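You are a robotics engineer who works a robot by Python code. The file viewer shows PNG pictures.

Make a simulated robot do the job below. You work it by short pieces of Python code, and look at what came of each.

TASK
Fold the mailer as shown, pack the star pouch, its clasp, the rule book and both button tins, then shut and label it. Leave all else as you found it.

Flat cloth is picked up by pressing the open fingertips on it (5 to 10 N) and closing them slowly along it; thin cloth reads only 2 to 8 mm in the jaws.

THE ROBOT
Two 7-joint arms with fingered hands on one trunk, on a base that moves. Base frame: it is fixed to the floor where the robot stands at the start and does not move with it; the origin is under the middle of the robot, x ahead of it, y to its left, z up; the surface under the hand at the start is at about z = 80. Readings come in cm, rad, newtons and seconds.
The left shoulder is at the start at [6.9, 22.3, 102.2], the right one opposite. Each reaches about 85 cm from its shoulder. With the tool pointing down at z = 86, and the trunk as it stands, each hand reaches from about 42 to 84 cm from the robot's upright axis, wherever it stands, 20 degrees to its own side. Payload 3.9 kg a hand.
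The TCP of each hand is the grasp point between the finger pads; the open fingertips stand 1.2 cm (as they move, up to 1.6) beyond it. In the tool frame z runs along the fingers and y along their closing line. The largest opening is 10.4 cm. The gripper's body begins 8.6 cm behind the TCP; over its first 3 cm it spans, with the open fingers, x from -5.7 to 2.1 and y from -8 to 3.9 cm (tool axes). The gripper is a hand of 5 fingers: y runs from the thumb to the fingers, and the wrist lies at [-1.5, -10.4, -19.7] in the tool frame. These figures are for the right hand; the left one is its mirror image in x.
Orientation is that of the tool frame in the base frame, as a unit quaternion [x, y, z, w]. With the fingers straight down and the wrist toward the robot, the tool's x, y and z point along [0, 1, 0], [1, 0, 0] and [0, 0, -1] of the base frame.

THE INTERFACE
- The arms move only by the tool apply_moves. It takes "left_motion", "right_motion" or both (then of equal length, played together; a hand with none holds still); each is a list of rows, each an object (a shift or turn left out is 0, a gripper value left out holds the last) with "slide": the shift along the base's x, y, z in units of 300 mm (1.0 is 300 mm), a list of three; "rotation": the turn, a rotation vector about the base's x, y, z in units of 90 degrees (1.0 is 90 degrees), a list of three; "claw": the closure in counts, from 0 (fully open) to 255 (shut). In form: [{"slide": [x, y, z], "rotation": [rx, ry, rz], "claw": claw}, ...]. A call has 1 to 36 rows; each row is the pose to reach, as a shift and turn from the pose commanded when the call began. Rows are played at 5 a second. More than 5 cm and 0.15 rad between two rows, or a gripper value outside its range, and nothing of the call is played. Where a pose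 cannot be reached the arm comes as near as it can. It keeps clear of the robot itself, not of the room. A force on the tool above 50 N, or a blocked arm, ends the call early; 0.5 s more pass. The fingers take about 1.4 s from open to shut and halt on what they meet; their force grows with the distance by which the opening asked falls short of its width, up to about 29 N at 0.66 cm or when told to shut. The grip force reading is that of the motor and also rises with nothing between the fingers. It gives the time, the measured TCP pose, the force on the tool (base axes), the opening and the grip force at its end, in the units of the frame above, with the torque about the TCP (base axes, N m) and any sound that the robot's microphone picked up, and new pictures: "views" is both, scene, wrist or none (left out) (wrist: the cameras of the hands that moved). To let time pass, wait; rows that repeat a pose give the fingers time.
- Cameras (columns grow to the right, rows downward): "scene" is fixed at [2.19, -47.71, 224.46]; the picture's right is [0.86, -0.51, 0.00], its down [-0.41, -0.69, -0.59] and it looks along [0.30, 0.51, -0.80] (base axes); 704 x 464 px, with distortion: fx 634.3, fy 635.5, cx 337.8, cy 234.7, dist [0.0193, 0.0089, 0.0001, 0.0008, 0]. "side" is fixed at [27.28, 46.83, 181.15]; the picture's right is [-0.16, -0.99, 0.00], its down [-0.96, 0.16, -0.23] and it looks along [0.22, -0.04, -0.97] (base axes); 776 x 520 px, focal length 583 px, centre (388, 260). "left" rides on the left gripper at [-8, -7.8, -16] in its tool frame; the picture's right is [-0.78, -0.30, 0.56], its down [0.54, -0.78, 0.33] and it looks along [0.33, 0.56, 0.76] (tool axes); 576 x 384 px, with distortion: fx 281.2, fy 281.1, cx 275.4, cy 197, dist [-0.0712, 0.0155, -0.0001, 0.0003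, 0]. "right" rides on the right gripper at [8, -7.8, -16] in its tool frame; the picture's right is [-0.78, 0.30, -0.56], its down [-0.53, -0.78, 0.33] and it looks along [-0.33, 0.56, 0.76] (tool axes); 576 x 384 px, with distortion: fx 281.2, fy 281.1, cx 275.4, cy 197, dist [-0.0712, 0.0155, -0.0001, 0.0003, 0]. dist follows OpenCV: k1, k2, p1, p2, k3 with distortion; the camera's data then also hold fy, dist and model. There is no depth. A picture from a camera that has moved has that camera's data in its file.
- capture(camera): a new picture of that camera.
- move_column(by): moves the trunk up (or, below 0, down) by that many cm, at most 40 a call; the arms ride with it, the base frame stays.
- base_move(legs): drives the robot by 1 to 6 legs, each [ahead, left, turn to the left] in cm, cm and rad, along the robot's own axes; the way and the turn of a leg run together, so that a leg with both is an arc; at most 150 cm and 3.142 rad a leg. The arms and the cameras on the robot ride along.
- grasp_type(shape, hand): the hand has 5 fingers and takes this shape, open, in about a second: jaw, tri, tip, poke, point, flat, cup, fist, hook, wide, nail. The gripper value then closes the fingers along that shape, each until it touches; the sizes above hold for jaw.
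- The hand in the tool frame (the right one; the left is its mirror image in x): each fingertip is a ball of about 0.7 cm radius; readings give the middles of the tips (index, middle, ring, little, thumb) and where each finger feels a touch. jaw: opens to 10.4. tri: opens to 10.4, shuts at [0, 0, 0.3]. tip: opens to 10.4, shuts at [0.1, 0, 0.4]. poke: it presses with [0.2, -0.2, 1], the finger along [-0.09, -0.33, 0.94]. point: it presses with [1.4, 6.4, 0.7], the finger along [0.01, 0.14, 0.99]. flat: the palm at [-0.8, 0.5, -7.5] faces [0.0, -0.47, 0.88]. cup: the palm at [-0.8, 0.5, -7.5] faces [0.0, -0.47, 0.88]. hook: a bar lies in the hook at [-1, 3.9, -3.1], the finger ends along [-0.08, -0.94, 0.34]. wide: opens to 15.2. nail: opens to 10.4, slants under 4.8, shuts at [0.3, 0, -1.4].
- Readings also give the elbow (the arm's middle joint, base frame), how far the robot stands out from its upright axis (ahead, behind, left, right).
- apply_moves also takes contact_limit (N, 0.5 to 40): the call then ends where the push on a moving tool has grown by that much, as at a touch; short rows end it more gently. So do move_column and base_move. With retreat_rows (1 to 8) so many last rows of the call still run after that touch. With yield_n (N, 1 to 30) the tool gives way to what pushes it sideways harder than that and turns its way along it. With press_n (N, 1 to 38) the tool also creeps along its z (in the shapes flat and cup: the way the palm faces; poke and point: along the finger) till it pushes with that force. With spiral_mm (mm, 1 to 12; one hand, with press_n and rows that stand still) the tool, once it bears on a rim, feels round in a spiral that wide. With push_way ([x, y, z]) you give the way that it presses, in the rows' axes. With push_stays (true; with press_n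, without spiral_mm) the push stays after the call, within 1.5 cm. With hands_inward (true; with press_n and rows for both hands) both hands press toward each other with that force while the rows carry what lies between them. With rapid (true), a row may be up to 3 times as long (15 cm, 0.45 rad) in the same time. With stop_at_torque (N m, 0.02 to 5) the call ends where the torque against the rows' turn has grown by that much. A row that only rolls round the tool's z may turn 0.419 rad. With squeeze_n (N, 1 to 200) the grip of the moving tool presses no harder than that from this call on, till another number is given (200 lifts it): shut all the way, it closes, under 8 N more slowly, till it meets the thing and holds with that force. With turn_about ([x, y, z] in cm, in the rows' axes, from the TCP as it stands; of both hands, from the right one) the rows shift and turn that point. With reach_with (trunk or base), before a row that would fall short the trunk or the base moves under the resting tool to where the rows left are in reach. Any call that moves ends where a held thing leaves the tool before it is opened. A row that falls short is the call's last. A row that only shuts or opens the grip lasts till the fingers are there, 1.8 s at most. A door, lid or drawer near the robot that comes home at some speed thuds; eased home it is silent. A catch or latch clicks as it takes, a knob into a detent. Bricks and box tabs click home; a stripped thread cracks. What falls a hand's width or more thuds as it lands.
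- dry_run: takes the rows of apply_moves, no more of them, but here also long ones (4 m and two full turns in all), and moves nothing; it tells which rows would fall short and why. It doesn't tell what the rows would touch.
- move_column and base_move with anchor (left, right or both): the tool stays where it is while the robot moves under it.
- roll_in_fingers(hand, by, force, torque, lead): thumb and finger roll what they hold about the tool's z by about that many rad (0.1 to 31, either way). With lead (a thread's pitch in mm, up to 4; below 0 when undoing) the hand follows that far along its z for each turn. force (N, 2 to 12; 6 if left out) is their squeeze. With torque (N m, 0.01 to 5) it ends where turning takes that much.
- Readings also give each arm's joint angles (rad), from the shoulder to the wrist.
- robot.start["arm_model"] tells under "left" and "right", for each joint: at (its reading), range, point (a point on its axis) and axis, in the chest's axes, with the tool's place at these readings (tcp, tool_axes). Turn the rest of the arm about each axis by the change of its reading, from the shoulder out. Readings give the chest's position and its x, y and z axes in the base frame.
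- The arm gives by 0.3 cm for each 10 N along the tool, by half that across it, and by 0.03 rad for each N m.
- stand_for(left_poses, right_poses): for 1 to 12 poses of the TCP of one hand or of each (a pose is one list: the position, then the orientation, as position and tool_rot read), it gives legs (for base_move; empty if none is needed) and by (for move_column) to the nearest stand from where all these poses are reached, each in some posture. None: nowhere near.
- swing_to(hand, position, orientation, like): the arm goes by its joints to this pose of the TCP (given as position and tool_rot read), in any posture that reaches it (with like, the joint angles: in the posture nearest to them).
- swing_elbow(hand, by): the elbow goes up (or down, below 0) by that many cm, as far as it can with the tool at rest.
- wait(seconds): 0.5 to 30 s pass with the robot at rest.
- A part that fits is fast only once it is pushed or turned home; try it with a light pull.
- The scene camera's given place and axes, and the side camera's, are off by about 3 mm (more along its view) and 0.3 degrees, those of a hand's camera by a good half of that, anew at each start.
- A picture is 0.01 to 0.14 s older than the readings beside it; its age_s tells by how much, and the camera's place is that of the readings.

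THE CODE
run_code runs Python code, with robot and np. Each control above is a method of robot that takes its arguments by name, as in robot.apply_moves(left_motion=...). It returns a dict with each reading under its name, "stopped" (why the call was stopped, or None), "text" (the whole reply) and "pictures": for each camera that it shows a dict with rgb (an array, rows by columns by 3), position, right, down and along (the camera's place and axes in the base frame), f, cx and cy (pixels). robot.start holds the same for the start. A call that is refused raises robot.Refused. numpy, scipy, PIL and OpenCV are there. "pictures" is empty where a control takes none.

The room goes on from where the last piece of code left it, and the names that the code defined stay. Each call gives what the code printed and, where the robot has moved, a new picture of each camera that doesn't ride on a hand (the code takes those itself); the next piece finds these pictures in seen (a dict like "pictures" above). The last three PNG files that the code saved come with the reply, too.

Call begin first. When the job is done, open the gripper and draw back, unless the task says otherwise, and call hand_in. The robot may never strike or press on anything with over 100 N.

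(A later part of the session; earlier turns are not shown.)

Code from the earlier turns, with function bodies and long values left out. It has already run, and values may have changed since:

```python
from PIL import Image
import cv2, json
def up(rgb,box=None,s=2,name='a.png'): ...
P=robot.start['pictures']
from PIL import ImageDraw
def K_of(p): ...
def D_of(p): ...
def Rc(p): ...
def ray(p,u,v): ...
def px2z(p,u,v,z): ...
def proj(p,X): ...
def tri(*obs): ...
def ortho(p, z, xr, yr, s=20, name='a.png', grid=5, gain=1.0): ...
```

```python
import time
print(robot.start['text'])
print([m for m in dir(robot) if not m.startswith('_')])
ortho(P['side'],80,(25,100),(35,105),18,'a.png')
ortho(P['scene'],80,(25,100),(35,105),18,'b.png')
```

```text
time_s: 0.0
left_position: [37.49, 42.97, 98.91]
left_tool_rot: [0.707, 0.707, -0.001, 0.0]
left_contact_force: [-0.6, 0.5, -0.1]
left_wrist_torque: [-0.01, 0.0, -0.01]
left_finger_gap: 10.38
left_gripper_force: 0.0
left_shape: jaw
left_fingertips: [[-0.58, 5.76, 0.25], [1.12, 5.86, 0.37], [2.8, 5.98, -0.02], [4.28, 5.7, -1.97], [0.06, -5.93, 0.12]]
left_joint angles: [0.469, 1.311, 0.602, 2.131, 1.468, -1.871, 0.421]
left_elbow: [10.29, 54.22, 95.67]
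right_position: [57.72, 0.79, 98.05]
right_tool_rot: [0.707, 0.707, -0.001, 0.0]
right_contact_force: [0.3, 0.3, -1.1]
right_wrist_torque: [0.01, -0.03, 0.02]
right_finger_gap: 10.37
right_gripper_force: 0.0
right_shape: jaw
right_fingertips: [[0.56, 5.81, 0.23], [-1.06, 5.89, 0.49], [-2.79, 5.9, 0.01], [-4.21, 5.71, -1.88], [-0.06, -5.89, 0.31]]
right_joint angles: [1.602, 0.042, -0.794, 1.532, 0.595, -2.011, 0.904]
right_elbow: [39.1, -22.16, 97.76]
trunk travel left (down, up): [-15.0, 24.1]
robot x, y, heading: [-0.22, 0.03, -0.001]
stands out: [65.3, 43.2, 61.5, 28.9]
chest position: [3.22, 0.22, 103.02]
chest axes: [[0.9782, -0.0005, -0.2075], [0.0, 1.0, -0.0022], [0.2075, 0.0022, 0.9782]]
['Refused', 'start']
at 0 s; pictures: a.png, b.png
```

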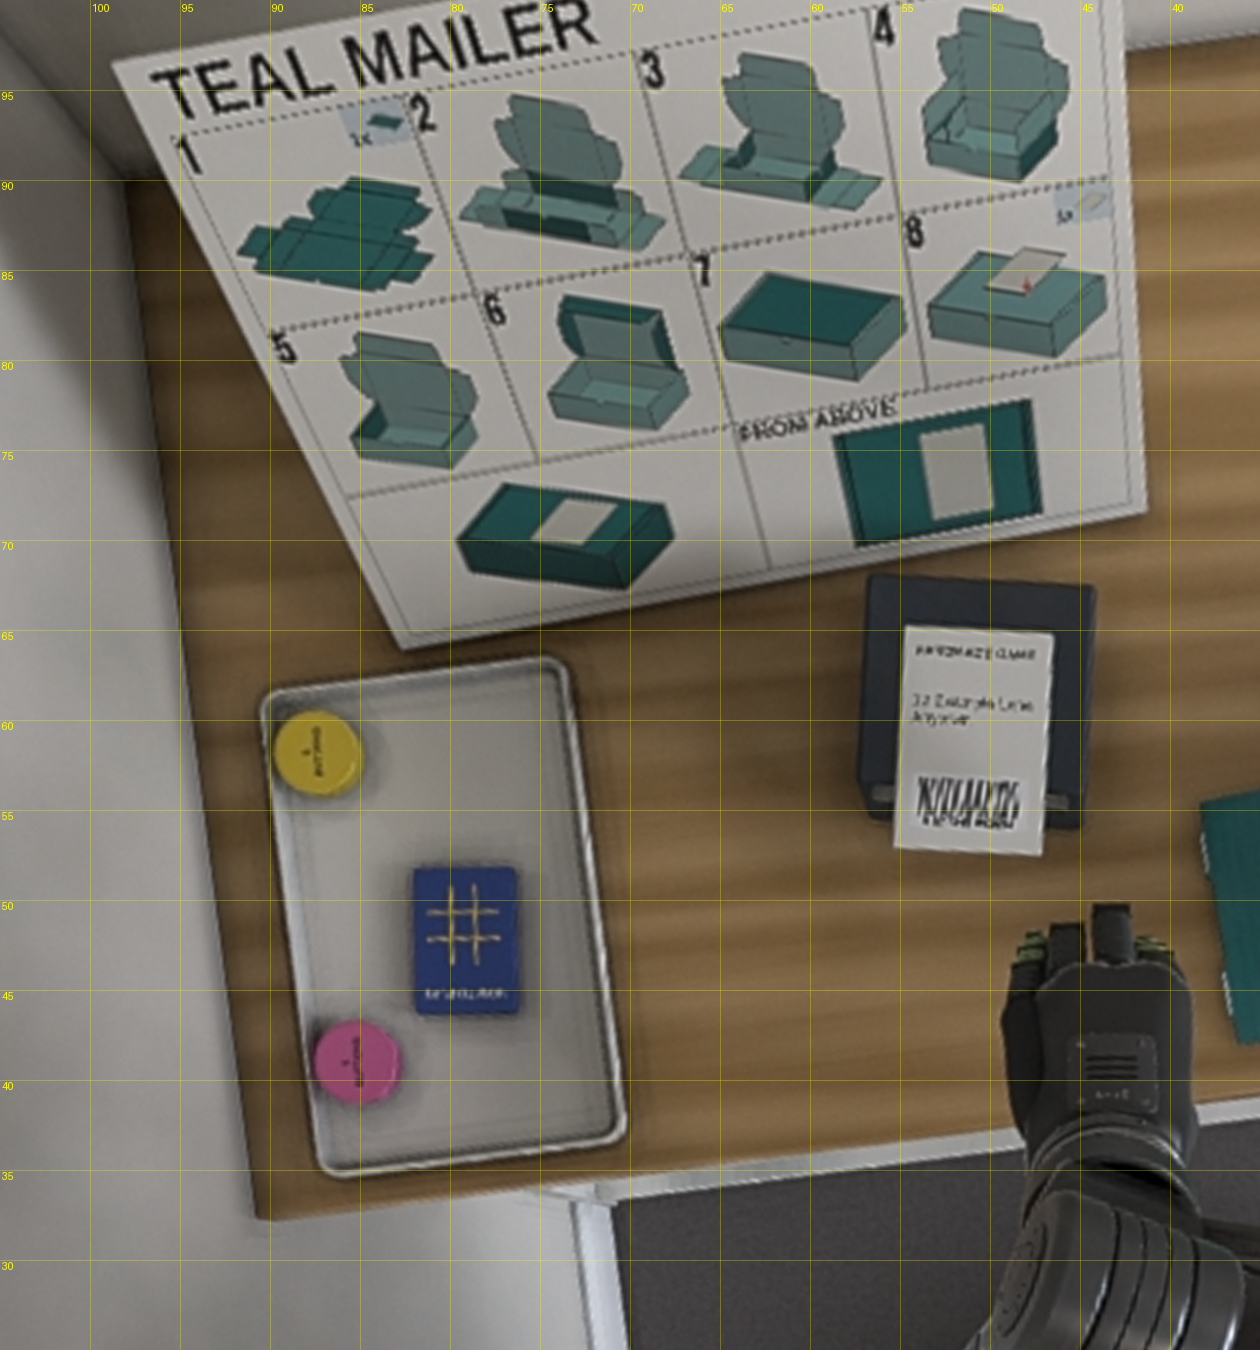

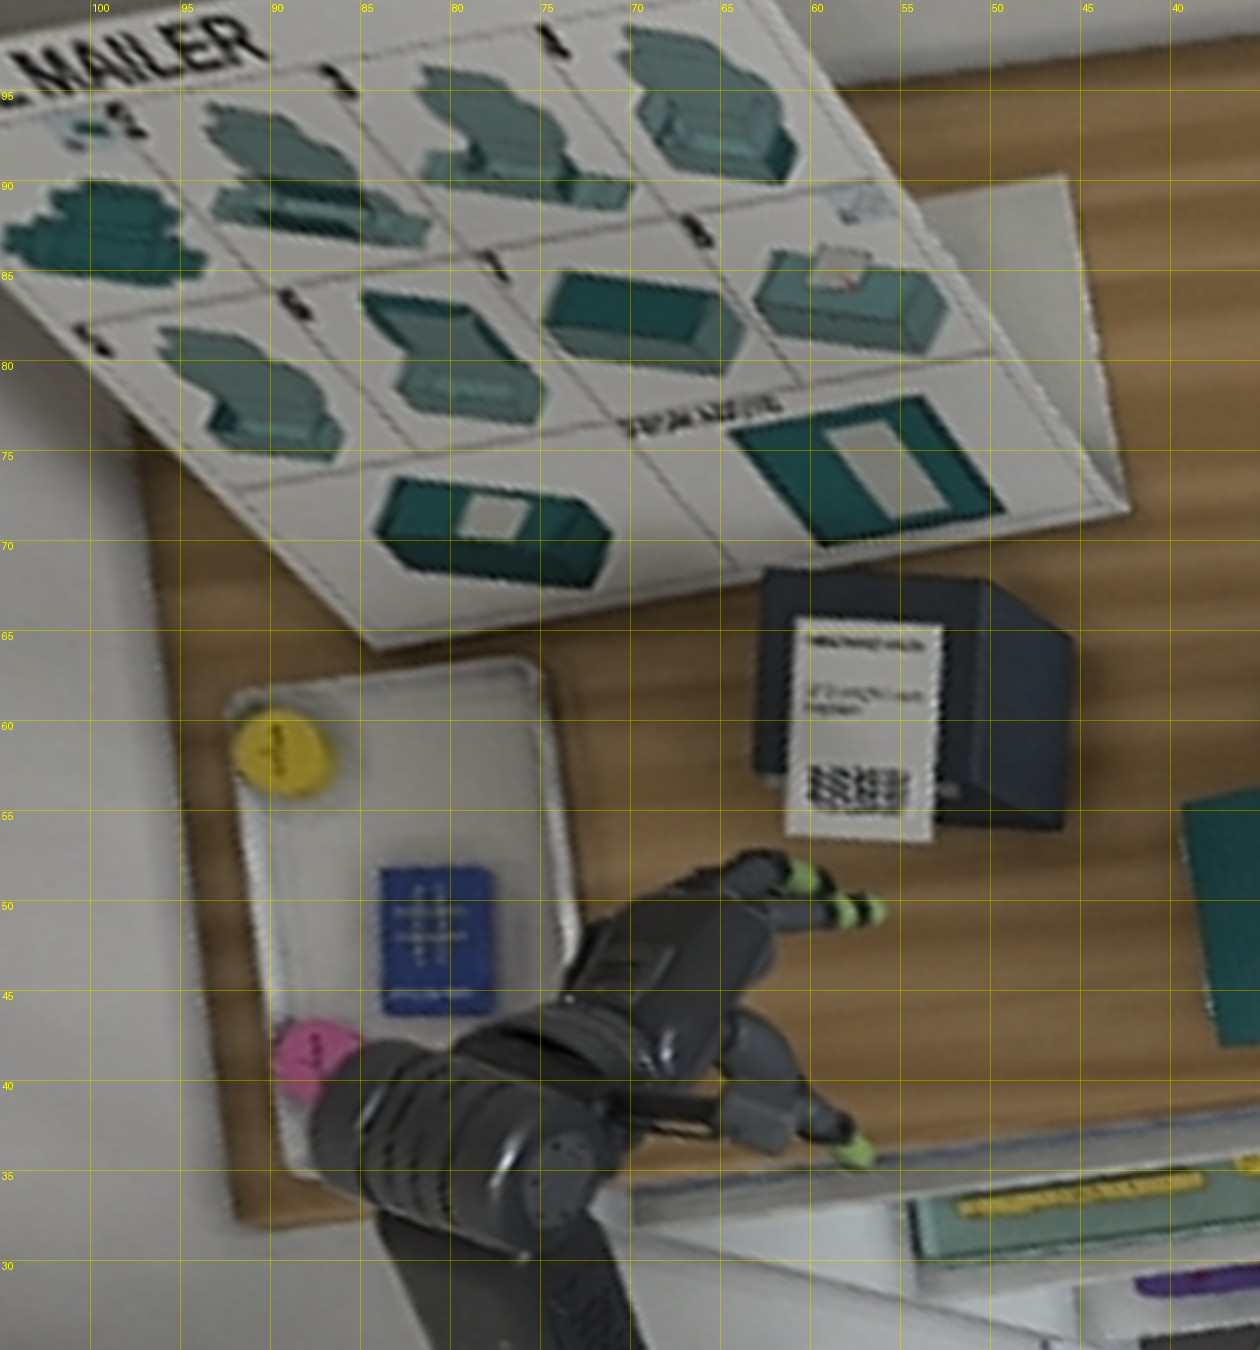

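```python
lib = r'''
import numpy as np, cv2
from scipy.spatial.transform import Rotation as Rot, Slerp
S=dict(robot.start)
CMD={}
def meas(h): return np.array(S[h+'_position'],float),Rot.from_quat(S[h+'_tool_rot'])
def sync(h=None):
    for k in ([h] if h else ['left','right']): CMD[k]=meas(k)
sync()
PIC={}
def upd(r):
    for k,v in r.items():
        if k!='pictures': S[k]=v
    for k,v in (r.get('pictures') or {}).items(): PIC[k]=v
    return r
def cap(c):
    r=robot.capture(camera=c); upd(r); return PIC[c]
def f2(a,n=2): return np.round(np.array(a,float),n).tolist()
def rep(h):
    p,R=meas(h)
    ex={k:v for k,v in S.items() if k.startswith(h) and ('touch' in k) }
    print(h[0].upper(),'pos',f2(p),'F',S[h+'_contact_force'],'gap',S[h+'_finger_gap'],'gf',S[h+'_gripper_force'],'q',f2(S[h+'_joint angles']))
def extra(r):
    skip=('time_s','left_position','left_tool','left_contact_force','left_wrist','left_finger_gap','left_gripper','left_shape','left_fingertips','left_joint','left_elbow','right_position','right_tool','right_contact_force','right_wrist','right_finger_gap','right_gripper','right_shape','right_fingertips','right_joint','right_elbow','trunk travel','robot x','stands out','chest')
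    for l in r['text'].split('\n'):
        if l.strip() and not l.startswith(skip): print('   >',l)
def interp(a,b,t):
    return a[0]+(b[0]-a[0])*t, Rot.from_rotvec((b[1]*a[1].inv()).as_rotvec()*t)*a[1]
def nst(a,b,ds,dr):
    return max(1,int(np.ceil(max(np.linalg.norm(b[0]-a[0])/ds,(b[1]*a[1].inv()).magnitude()/dr)-1e-6)))
def mkrows(h,poses,claws=None):
    p0,R0=CMD[h]; rows=[]
    for i,(p,R) in enumerate(poses):
        row={'slide':((p-p0)/30).tolist(),'rotation':((R*R0.inv()).as_rotvec()/(np.pi/2)).tolist()}
        if claws is not None and claws[i] is not None: row['claw']=int(round(claws[i]))
        rows.append(row)
    return rows
def norm_wp(h,wps):
    if isinstance(wps,tuple): wps=[wps]
    out=[];cur=CMD[h]
    for w in wps:
        p=cur[0] if w[0] is None else np.array(w[0],float)
        R=cur[1] if len(w)<2 or w[1] is None else w[1]
        c=w[2] if len(w)>2 else None
        out.append((p,R,c)); cur=(p,R)
    return out
def mv(left=None,right=None,ds=3.0,dr=0.12,hold=0,quiet=False,**kw):
    W={h:norm_wp(h,w) for h,w in (('left',left),('right',right)) if w is not None}
    n=max(len(w) for w in W.values())
    for h in W:
        while len(W[h])<n: W[h].append((W[h][-1][0],W[h][-1][1],None))
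    cur={h:CMD[h] for h in W}; PS={h:[] for h in W}; CL={h:[] for h in W}
    for i in range(n):
        k=max(nst(cur[h],W[h][i],ds,dr) for h in W)
        for h in W:
            for j in range(1,k+1):
                PS[h].append(interp(cur[h],W[h][i],j/k)); CL[h].append(W[h][i][2])
            cur[h]=W[h][i][:2]
    for h in W:
        for _ in range(hold): PS[h].append(PS[h][-1]); CL[h].append(None)
    N=len(PS[h]); i=0
    while i<N:
        j=min(N,i+36)
        # keep each call's turn below 170 degrees
        for h in W:
            for m in range(i+1,j):
                if (PS[h][m][1]*CMD[h][1].inv()).magnitude()>2.9: j=m;break
        args={h+'_motion':mkrows(h,PS[h][i:j],CL[h][i:j]) for h in W}
        r=upd(robot.apply_moves(**args,**kw))
        if not quiet or r['stopped']: extra(r)
        bad=False
        for h in W:
            e=np.linalg.norm(meas(h)[0]-PS[h][j-1][0]); a=(meas(h)[1]*PS[h][j-1][1].inv()).magnitude()
            if r['stopped'] or e>0.8 or a>0.08 or 'press_n' in kw or 'yield_n' in kw:
                sync(h)
                if not r['stopped'] and 'press_n' not in kw and 'yield_n' not in kw: print('  !!',h,'off by',round(e,2),round(a,3)); bad=True
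            else: CMD[h]=PS[h][j-1]
        if r['stopped'] or bad: break
        i=j
    if not quiet:
        for h in W: rep(h)
    return r
def dry(h,wps):
    W=norm_wp(h,wps)
    r=robot.dry_run(**{h+'_motion':mkrows(h,[w[:2] for w in W])})
    print(r['text']); return r
def col(by,**kw):
    r=upd(robot.move_column(by=by,**kw)); extra(r); sync(); return r
def shape(h,s):
    r=upd(robot.grasp_type(shape=s,hand=h)); extra(r); return r
def claw(h,c,n=2,**kw):
    return mv(**{h:[(None,None,c)]*n},**kw)
RD=Rot.from_matrix(np.array([[0,1,0],[1,0,0],[0,0,-1.]]).T)
def Rz(d): return Rot.from_euler('z',d,degrees=True)
def Rx(d): return Rot.from_euler('x',d,degrees=True)
def Ry(d): return Rot.from_euler('y',d,degrees=True)
def ori(yaw=0,pitch=0,roll=0):
    # yaw about z; pitch>0: fingers swing ahead (wrist lower); roll about heading axis
    return Rz(yaw)*Rx(roll)*Ry(-pitch)*RD
AM=robot.start['arm_model']
def chest():
    return np.array(S['chest position'],float),np.array(S['chest axes'],float).T
def fk(h,q,ch=None):
    m=AM[h]; R=np.eye(3); t=np.zeros(3); pts=[];axs=[]
    for i in range(7):
        p=np.array(m['point'][i]);a=np.array(m['axis'][i]);a=a/np.linalg.norm(a)
        pts.append(R@p+t);axs.append(R@a)
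        th=q[i]-m['at'][i]; Kx=np.array([[0,-a[2],a[1]],[a[2],0,-a[0]],[-a[1],a[0],0]])
        Ri=np.eye(3)+np.sin(th)*Kx+(1-np.cos(th))*Kx@Kx
        t=t+R@(p-Ri@p); R=R@Ri
    cp,cR=ch if ch is not None else chest()
    return cR@(R@np.array(m['tcp'])+t)+cp, cR@R@np.array(m['tool_axes']).T, np.array(pts)@cR.T+cp, np.array(axs)@cR.T
def ik(h,p,R,q0=None,ch=None,it=80):
    q=np.array(S[h+'_joint angles'] if q0 is None else q0,float); rg=np.array(AM[h]['range']); lo,hi=rg[:,0]+.03,rg[:,1]-.03
    Rm=R.as_matrix(); p=np.array(p,float)
    for _ in range(it):
        x,M,pts,axs=fk(h,q,ch)
        e=np.r_[(p-x)/30,Rot.from_matrix(Rm@M.T).as_rotvec()]
        if np.linalg.norm(e)<1e-3: break
        J=np.vstack([np.cross(axs,x-pts).T/30,axs.T])
        dq=J.T@np.linalg.solve(J@J.T+2e-3*np.eye(6),e)
        fr=~(((q<=lo+1e-6)&(dq<0))|((q>=hi-1e-6)&(dq>0)))
        if not fr.all():
            J2=J*fr; dq=J2.T@np.linalg.solve(J2@J2.T+2e-3*np.eye(6),e)
        dq*=min(1,0.3/ (np.abs(dq).max()+1e-9)); q=np.clip(q+dq,lo,hi)
    return q,float(np.linalg.norm(e[:3])*30),float(np.linalg.norm(e[3:]))
def tips(h):
    p,R=meas(h); return R.apply(np.array(S[h+'_fingertips']))+p
'''
open('lib.py','w').write(lib); exec(lib)
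for h in ['left','right']:
    print(fk(h,S[h+'_joint angles'])[0],S[h+'_position'])
r=col(15)
print(r['text'])
```

```text
[37.39417605 42.78424614 99.2490255 ] [37.49, 42.97, 98.91]
[57.64363964  0.58694213 98.27083157] [57.72, 0.79, 98.05]
time_s: 2.4
left_position: [37.49, 43.01, 113.84]
left_tool_rot: [0.708, 0.706, 0.0, 0.001]
left_contact_force: [-0.2, 0.9, 0.4]
left_wrist_torque: [0.01, 0.05, 0.01]
left_finger_gap: 10.38
left_gripper_force: 0.2
left_shape: jaw
left_fingertips: [[-0.58, 5.76, 0.25], [1.12, 5.86, 0.37], [2.8, 5.98, -0.02], [4.28, 5.7, -1.97], [0.06, -5.93, 0.12]]
left_joint angles: [0.463, 1.396, 0.243, 2.037, 1.428, -1.665, 0.417]
left_elbow: [5.74, 54.94, 114.41]
right_position: [57.87, 0.79, 112.99]
right_tool_rot: [0.707, 0.707, -0.001, -0.003]
right_contact_force: [0.7, -0.2, 0.1]
right_wrist_torque: [-0.04, -0.03, 0.03]
right_finger_gap: 10.37
right_gripper_force: 0.0
right_shape: jaw
right_fingertips: [[0.56, 5.81, 0.23], [-1.06, 5.89, 0.49], [-2.79, 5.9, 0.01], [-4.21, 5.71, -1.88], [-0.06, -5.89, 0.31]]
right_joint angles: [1.356, -0.073, -0.632, 1.326, 0.36, -1.916, 0.681]
right_elbow: [33.99, -18.66, 112.1]
trunk travel left (down, up): [-30.0, 9.1]
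robot x, y, heading: [-0.22, 0.03, -0.001]
stands out: [65.4, 36.7, 61.9, 28.1]
chest position: [-2.03, 0.2, 118.55]
chest axes: [[0.9995, -0.0001, -0.0326], [0.0, 1.0, -0.0024], [0.0326, 0.0024, 0.9995]]
at 2 s; pictures: scene, side
```

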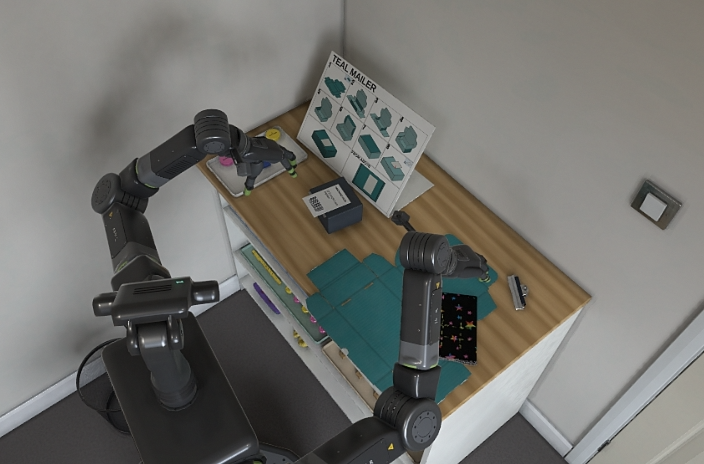

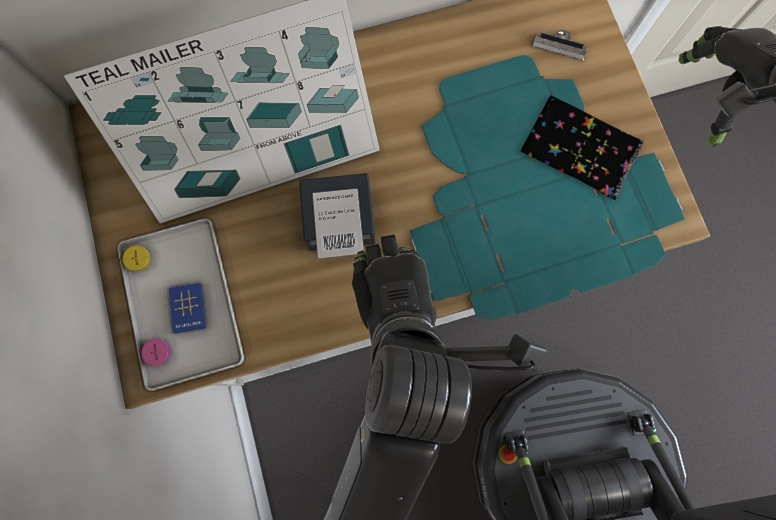

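```python
sd,sc=P['side'],P['scene']
print('card TL',tri((sd,64.5,75),(sc,332,51)))
print('card BL',tri((sd,160.5,223),(sc,297,139)))
print('card BR',tri((sd,380,150.5),(sc,389,217.5)))
print('table FR',tri((sd,710,235.5),(sc,449,427)))
R=ori(7,20); cam=np.array([44,56,114.]); p=cam-R.apply([-8,-7.8,-16])
print(p, ik('left',p,R))
mv(left=(p,R))
im=cap('left'); up(im['rgb'],None,2.5,'a.png')
```

```text
card TL (array([ 77.53217635,  84.38359651, 107.85024794]), [0.03959646757992708, 0.03959646757987628])
card BL (array([63.2720548 , 81.98298074, 81.63526762]), [0.03554588644986012, 0.03554588644983605])
card BR (array([71.05277519, 41.24222864, 81.3819152 ]), [0.1834299513308812, 0.18342995133088194])
table FR (array([ 48.11187835, -15.8562134 ,  79.61954151]), [2.3019225446085105, 2.3019225446085083])
[ 55.73154638  65.50053137 101.63267519] (array([ 0.74579918,  1.00615686,  0.03589956,  1.0362423 ,  1.09814543,
       -1.02925265, -0.4144352 ]), 0.0193249751116464, 0.0002984153730157613)
   > left joints allow a turn about the tool's z of: [0.524, -2.094]
L pos [55.74, 65.57, 101.66] F [0.0, -0.8, -0.7] gap 10.35 gf 0.0 q [0.73, 1.03, 0.02, 1.06, 1.12, -1.02, -0.39]
at 5 s; pictures: scene, side, a.png
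```

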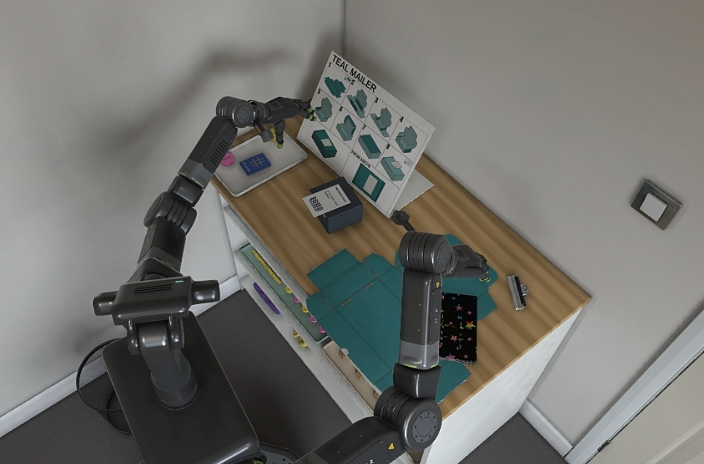

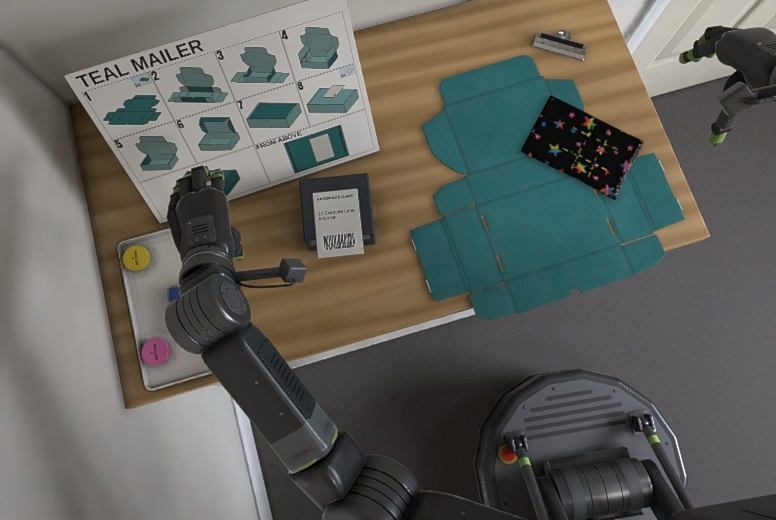

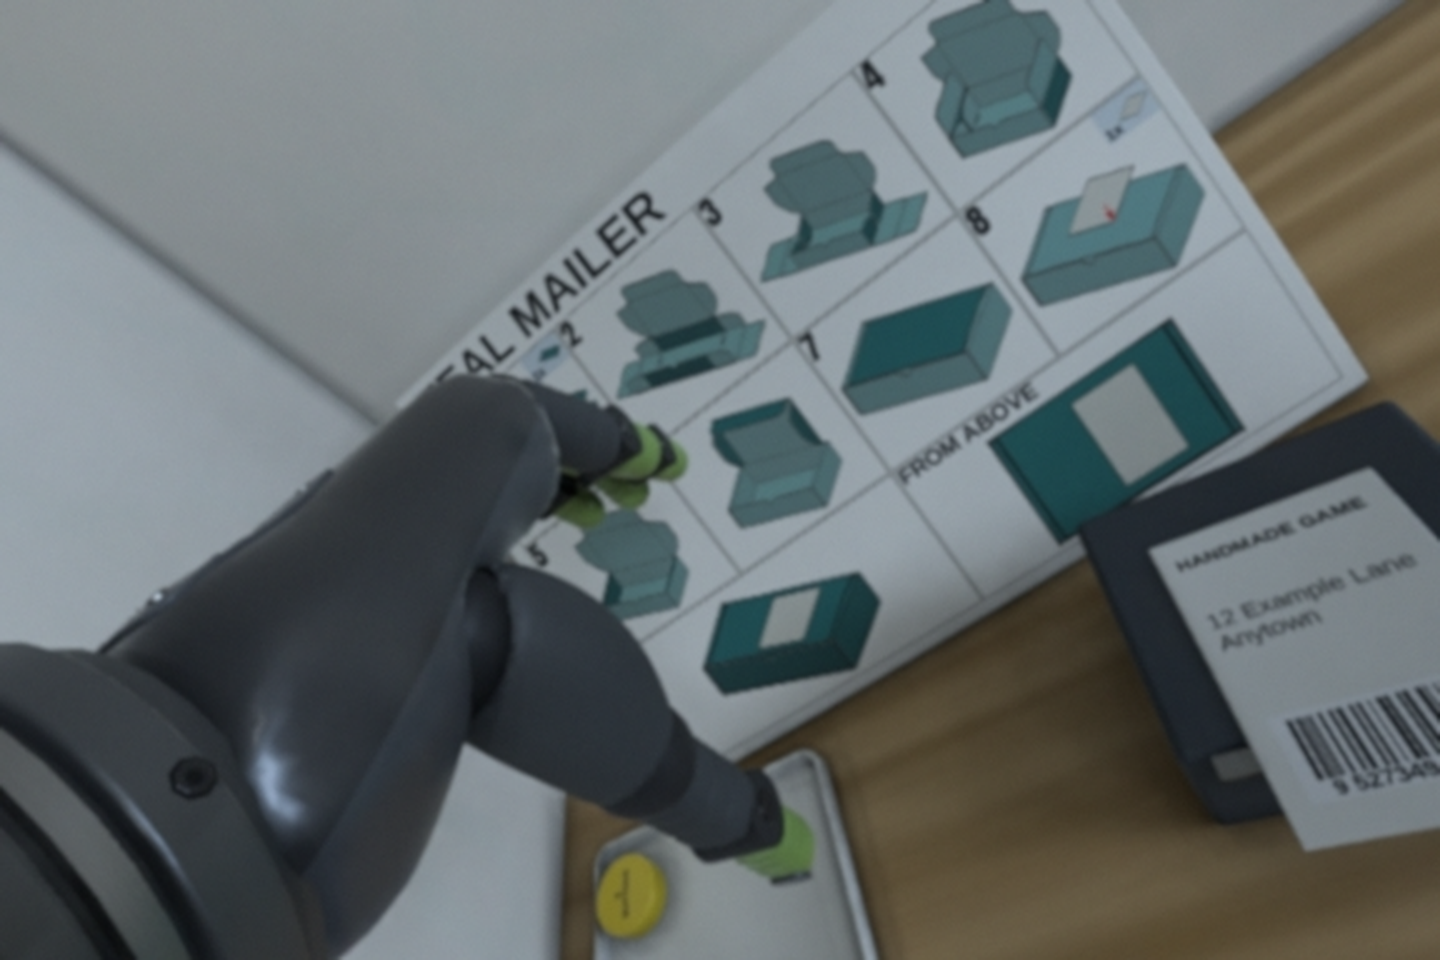

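```python
TL=np.array([77.53,84.38,107.85]);BL=np.array([63.27,81.98,81.63]);BR=np.array([71.05,41.24,81.38])
def plane_view(p,O,ex,ey,W,H,s=30,gain=1.0):
    a=np.arange(0,W,1/s);b=np.arange(0,H,1/s);A,B=np.meshgrid(a,b)
    X=O+A.reshape(-1,1)*ex+B.reshape(-1,1)*ey
    uv=np.nan_to_num(proj(p,X),nan=-10).astype(np.float32)
    im=cv2.remap(p['rgb'],uv[:,0].reshape(A.shape),uv[:,1].reshape(A.shape),cv2.INTER_CUBIC)
    return Image.fromarray(np.clip(im*gain,0,255).astype(np.uint8))
ex=(BR-BL)/np.linalg.norm(BR-BL); ey=(BL-TL)/np.linalg.norm(BL-TL)
plane_view(PIC['left'],TL-ex-ey,ex,ey,44,33,32,1.5).save('a.png')
plane_view(P['side'],TL-ex-ey,ex,ey,44,33,32,1.2).save('b.png')
```

```text
at 5 s; pictures: a.png, b.png
```

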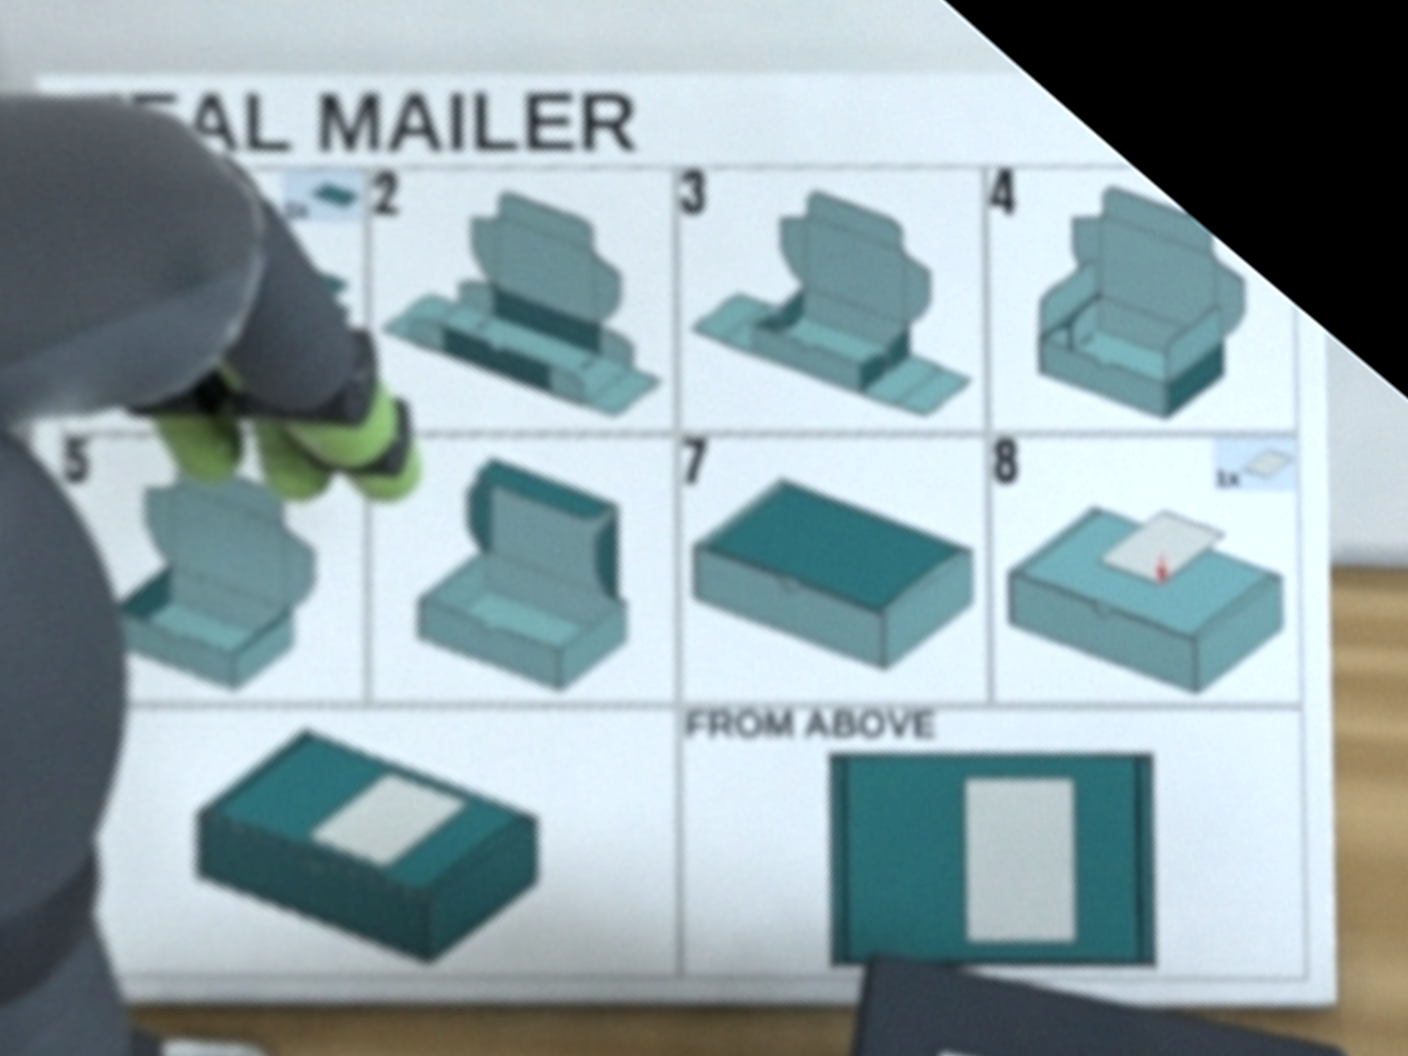

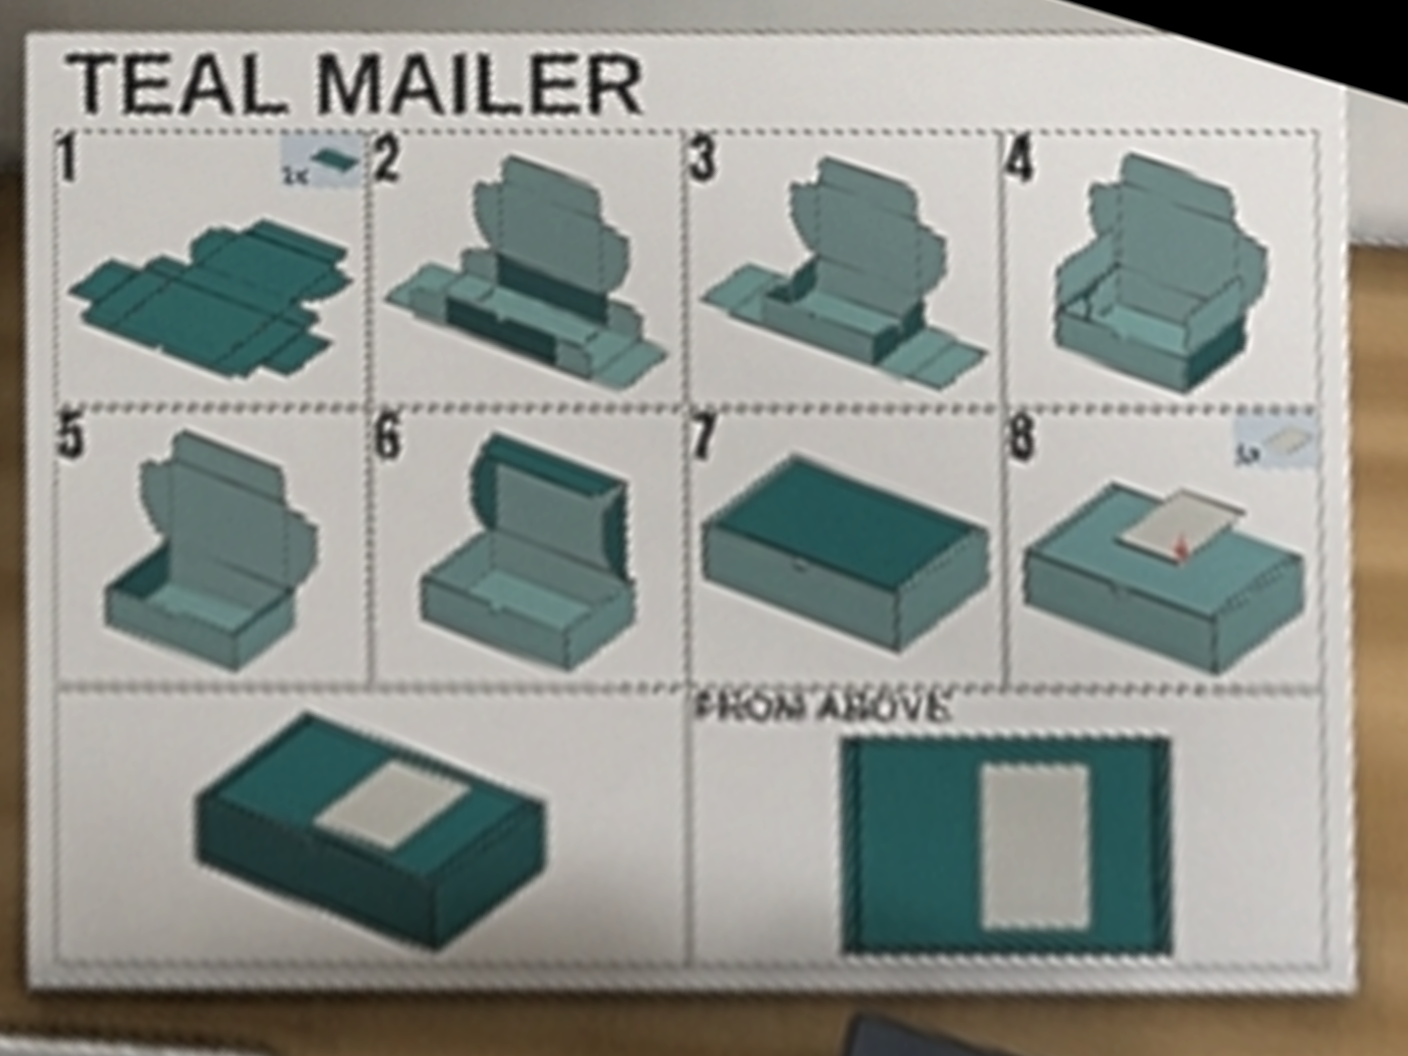

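```python
R=ori(0,53,-90); p=np.array([55,35,125.])
print(ik('left',p,R))
mv(left=[([50,55,118],ori(0,40,-20)),(p,R)])
def handview(h,cam='side',x0=0,s=22):
    im=cap(cam); p,R=meas(h)
    O=p+R.apply([x0,13,-16]); ex=R.apply([0,0,1]); ey=R.apply([0,-1,0])
    I=plane_view(im,O,ex,ey,20,24,s,1.8); d=ImageDraw.Draw(I,'RGBA')
    for z in range(-16,4,2): d.line([((z+16)*s,0),((z+16)*s,I.height)],fill=(255,255,0,60)); d.text(((z+16)*s+2,2),str(z),fill=(255,255,0))
    for y in range(-10,13,2): d.line([(0,(13-y)*s),(I.width,(13-y)*s)],fill=(255,255,0,60)); d.text((2,(13-y)*s),str(y),fill=(255,255,0))
    for t in S[h+'_fingertips']:
        c=((t[2]+16)*s,(13-t[1])*s); d.ellipse([c[0]-3,c[1]-3,c[0]+3,c[1]+3],fill=(255,0,0))
    d.text((60,20),S[h+'_shape']+' '+str(S[h+'_finger_gap']),fill=(255,255,255))
    return I
def tile(ims,n,name):
    w=max(i.width for i in ims);hh=max(i.height for i in ims)
    T=Image.new('RGB',(w*n,hh*((len(ims)+n-1)//n)))
    for k,i in enumerate(ims): T.paste(i,((k%n)*w,(k//n)*hh))
    T.save(name)
ims=[]
for s_ in ['jaw','nail','tip','point','poke','flat']:
    shape('left',s_); ims.append(handview('left')); print(s_,S['left_fingertips'])
tile(ims,3,'a.png')
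```

```text
(array([ 0.62990721,  0.54637109,  0.23684776,  2.08291218,  0.55078636,
       -1.15432237,  1.65729791]), 0.012584955627751141, 0.00014753955636330596)
   > left joints allow a turn about the tool's z of: [6.283, -1.745]
L pos [54.96, 34.75, 125.35] F [-0.1, -0.1, 0.2] gap 10.35 gf 0.1 q [0.66, 0.48, 0.27, 2.09, 0.53, -1.21, 1.6]
jaw [[-0.58, 5.76, 0.25], [1.12, 5.86, 0.37], [2.8, 5.98, -0.02], [4.28, 5.7, -1.97], [0.06, -5.93, 0.12]]
nail [[-0.07, 5.84, 0.38], [0.95, -0.43, -4.59], [2.45, -0.69, -5.34], [3.71, -0.93, -5.63], [0.06, -5.93, 0.12]]
tip [[-0.12, 5.8, 0.23], [0.89, -0.35, -4.69], [2.53, -0.72, -5.52], [3.57, -0.87, -6.14], [0.08, -5.97, 0.24]]
point [[-1.34, 6.15, 0.19], [1.0, -0.64, -5.54], [2.54, -1.15, -5.6], [3.74, -1.09, -6.2], [-1.83, 3.26, -2.77]]
poke [[-0.33, 0.03, 0.26], [1.04, -0.29, -4.36], [2.57, -0.73, -5.12], [3.79, -0.79, -5.65], [-1.46, 0.29, -3.69]]
flat [[-1.06, 9.36, -2.18], [1.09, 10.0, -1.33], [3.37, 9.29, -1.9], [5.57, 6.75, -2.79], [-4.36, 5.56, -4.68]]
at 17 s; pictures: scene, side, a.png
```

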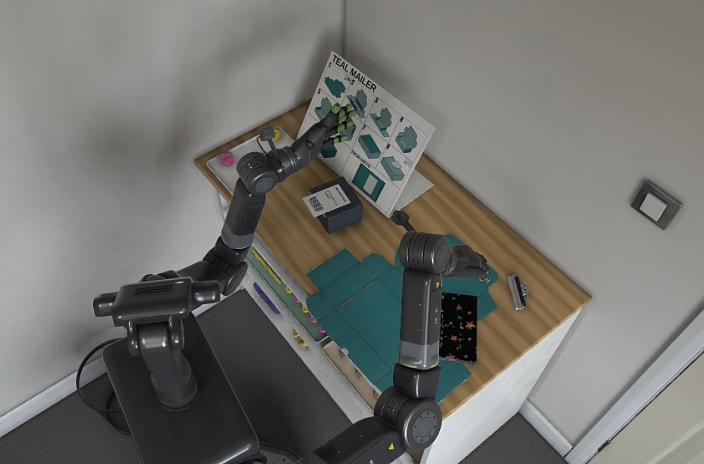

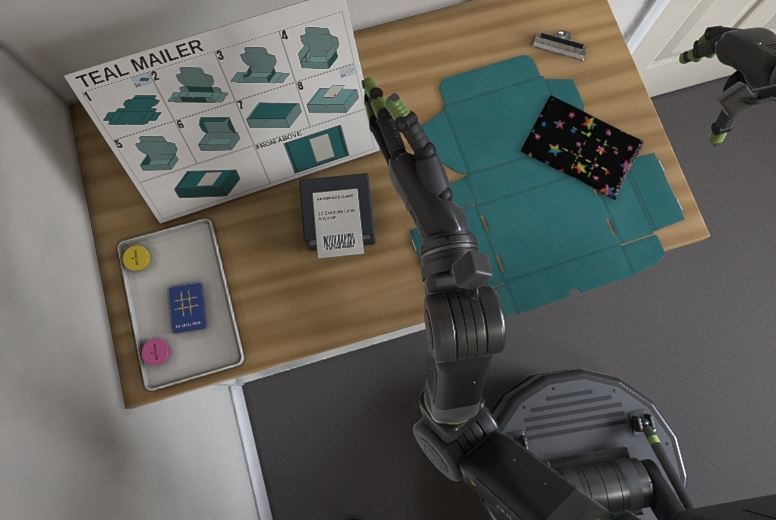

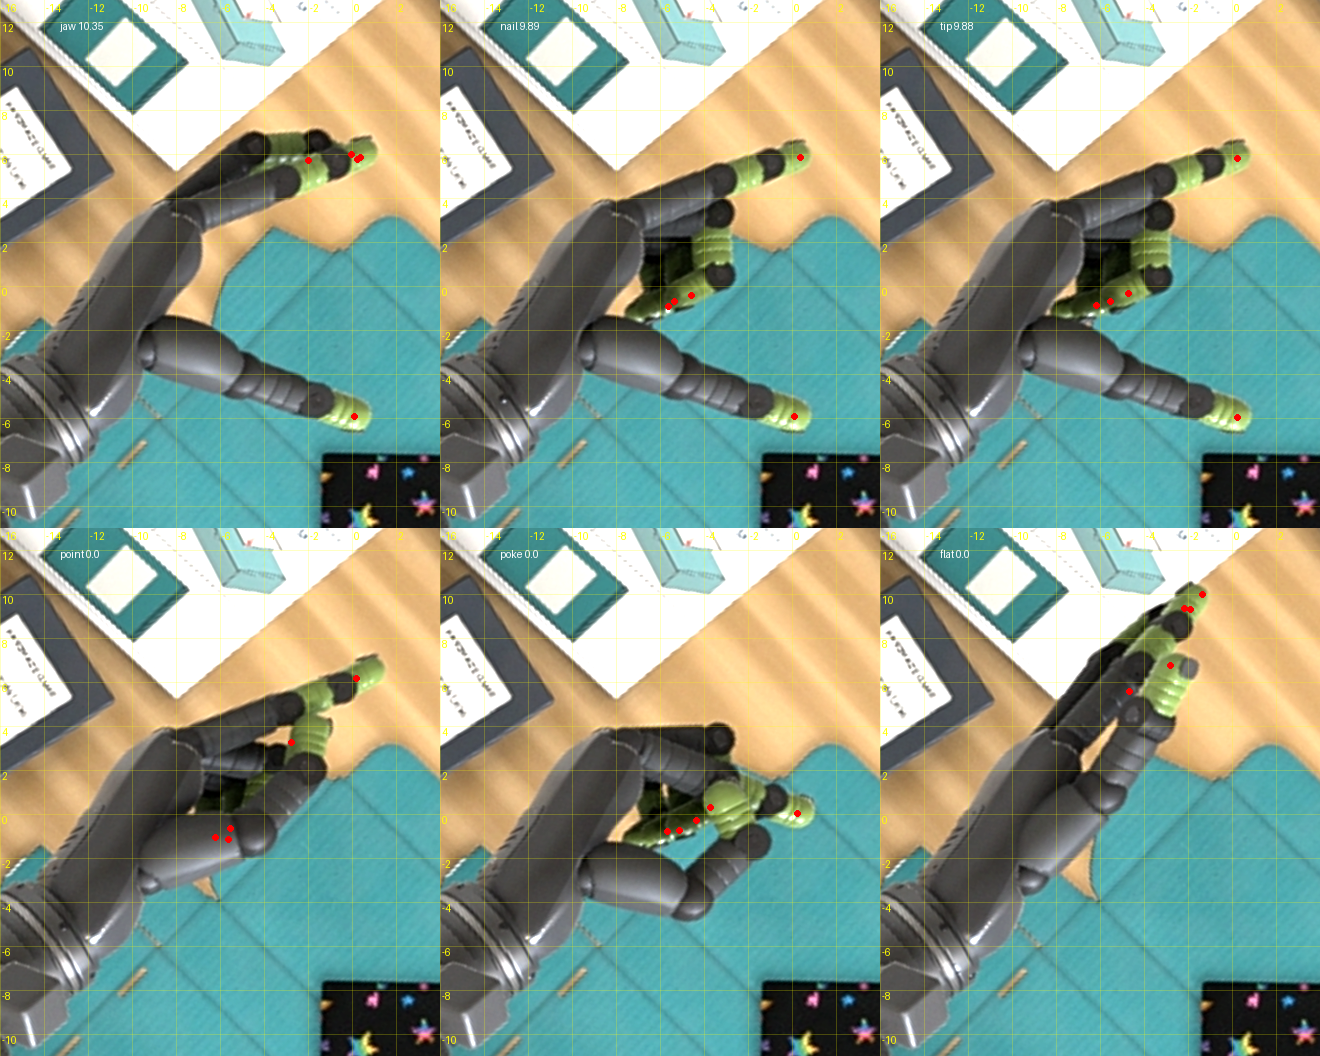

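```python
ims=[]
for s_,cs in [('nail',[150,190,225,255]),('tip',[190,255]),('jaw',[128,190,255])]:
    claw('left',0,quiet=True); shape('left',s_)
    for c in cs:
        claw('left',c,quiet=True); ims.append(handview('left',s=21)); print(s_,c,S['left_finger_gap'],S['left_fingertips'])
tile(ims,3,'a.png')
```

```text
nail 150 4.28 [[-0.07, 2.89, -1.35], [0.93, -0.41, -4.7], [2.48, -0.84, -5.49], [3.61, -0.76, -6.2], [-0.07, -2.9, -1.52]]
nail 190 2.7 [[-0.22, 2.09, -1.44], [0.93, -0.41, -4.7], [2.48, -0.84, -5.49], [3.61, -0.76, -6.2], [-0.27, -2.12, -1.5]]
nail 225 1.26 [[-0.34, 1.26, -1.41], [0.93, -0.41, -4.7], [2.48, -0.84, -5.49], [3.61, -0.76, -6.2], [-0.3, -1.42, -1.5]]
nail 255 0.02 [[-0.47, 0.24, -1.46], [0.87, -0.37, -5.15], [2.54, -0.72, -5.87], [3.64, -0.83, -6.51], [-0.28, -0.72, -1.46]]
tip 190 2.49 [[0.05, 1.97, 0.35], [0.88, -0.44, -4.7], [2.42, -0.67, -5.48], [3.64, -0.77, -6.09], [-0.01, -2.01, 0.28]]
tip 255 0.01 [[-0.14, 0.3, 0.39], [0.91, -0.29, -5.15], [2.48, -0.75, -5.91], [3.63, -0.66, -6.47], [0.31, -0.28, 0.22]]
jaw 128 5.08 [[-0.6, 3.1, 0.38], [1.08, 3.33, 0.35], [2.66, 3.3, 0.05], [4.17, 3.57, -1.2], [-0.03, -3.28, 0.32]]
jaw 190 2.53 [[-0.63, 1.8, 0.4], [1.1, 2.06, 0.41], [2.74, 2.07, -0.03], [4.29, 2.39, -1.21], [0.07, -1.64, 0.19]]
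jaw 255 0.0 [[-0.62, 0.54, 0.5], [1.1, 0.31, 0.27], [2.68, 0.33, -0.1], [4.18, 0.7, -1.24], [0.06, 0.11, -0.03]]
at 45 s; pictures: scene, side, a.png
```

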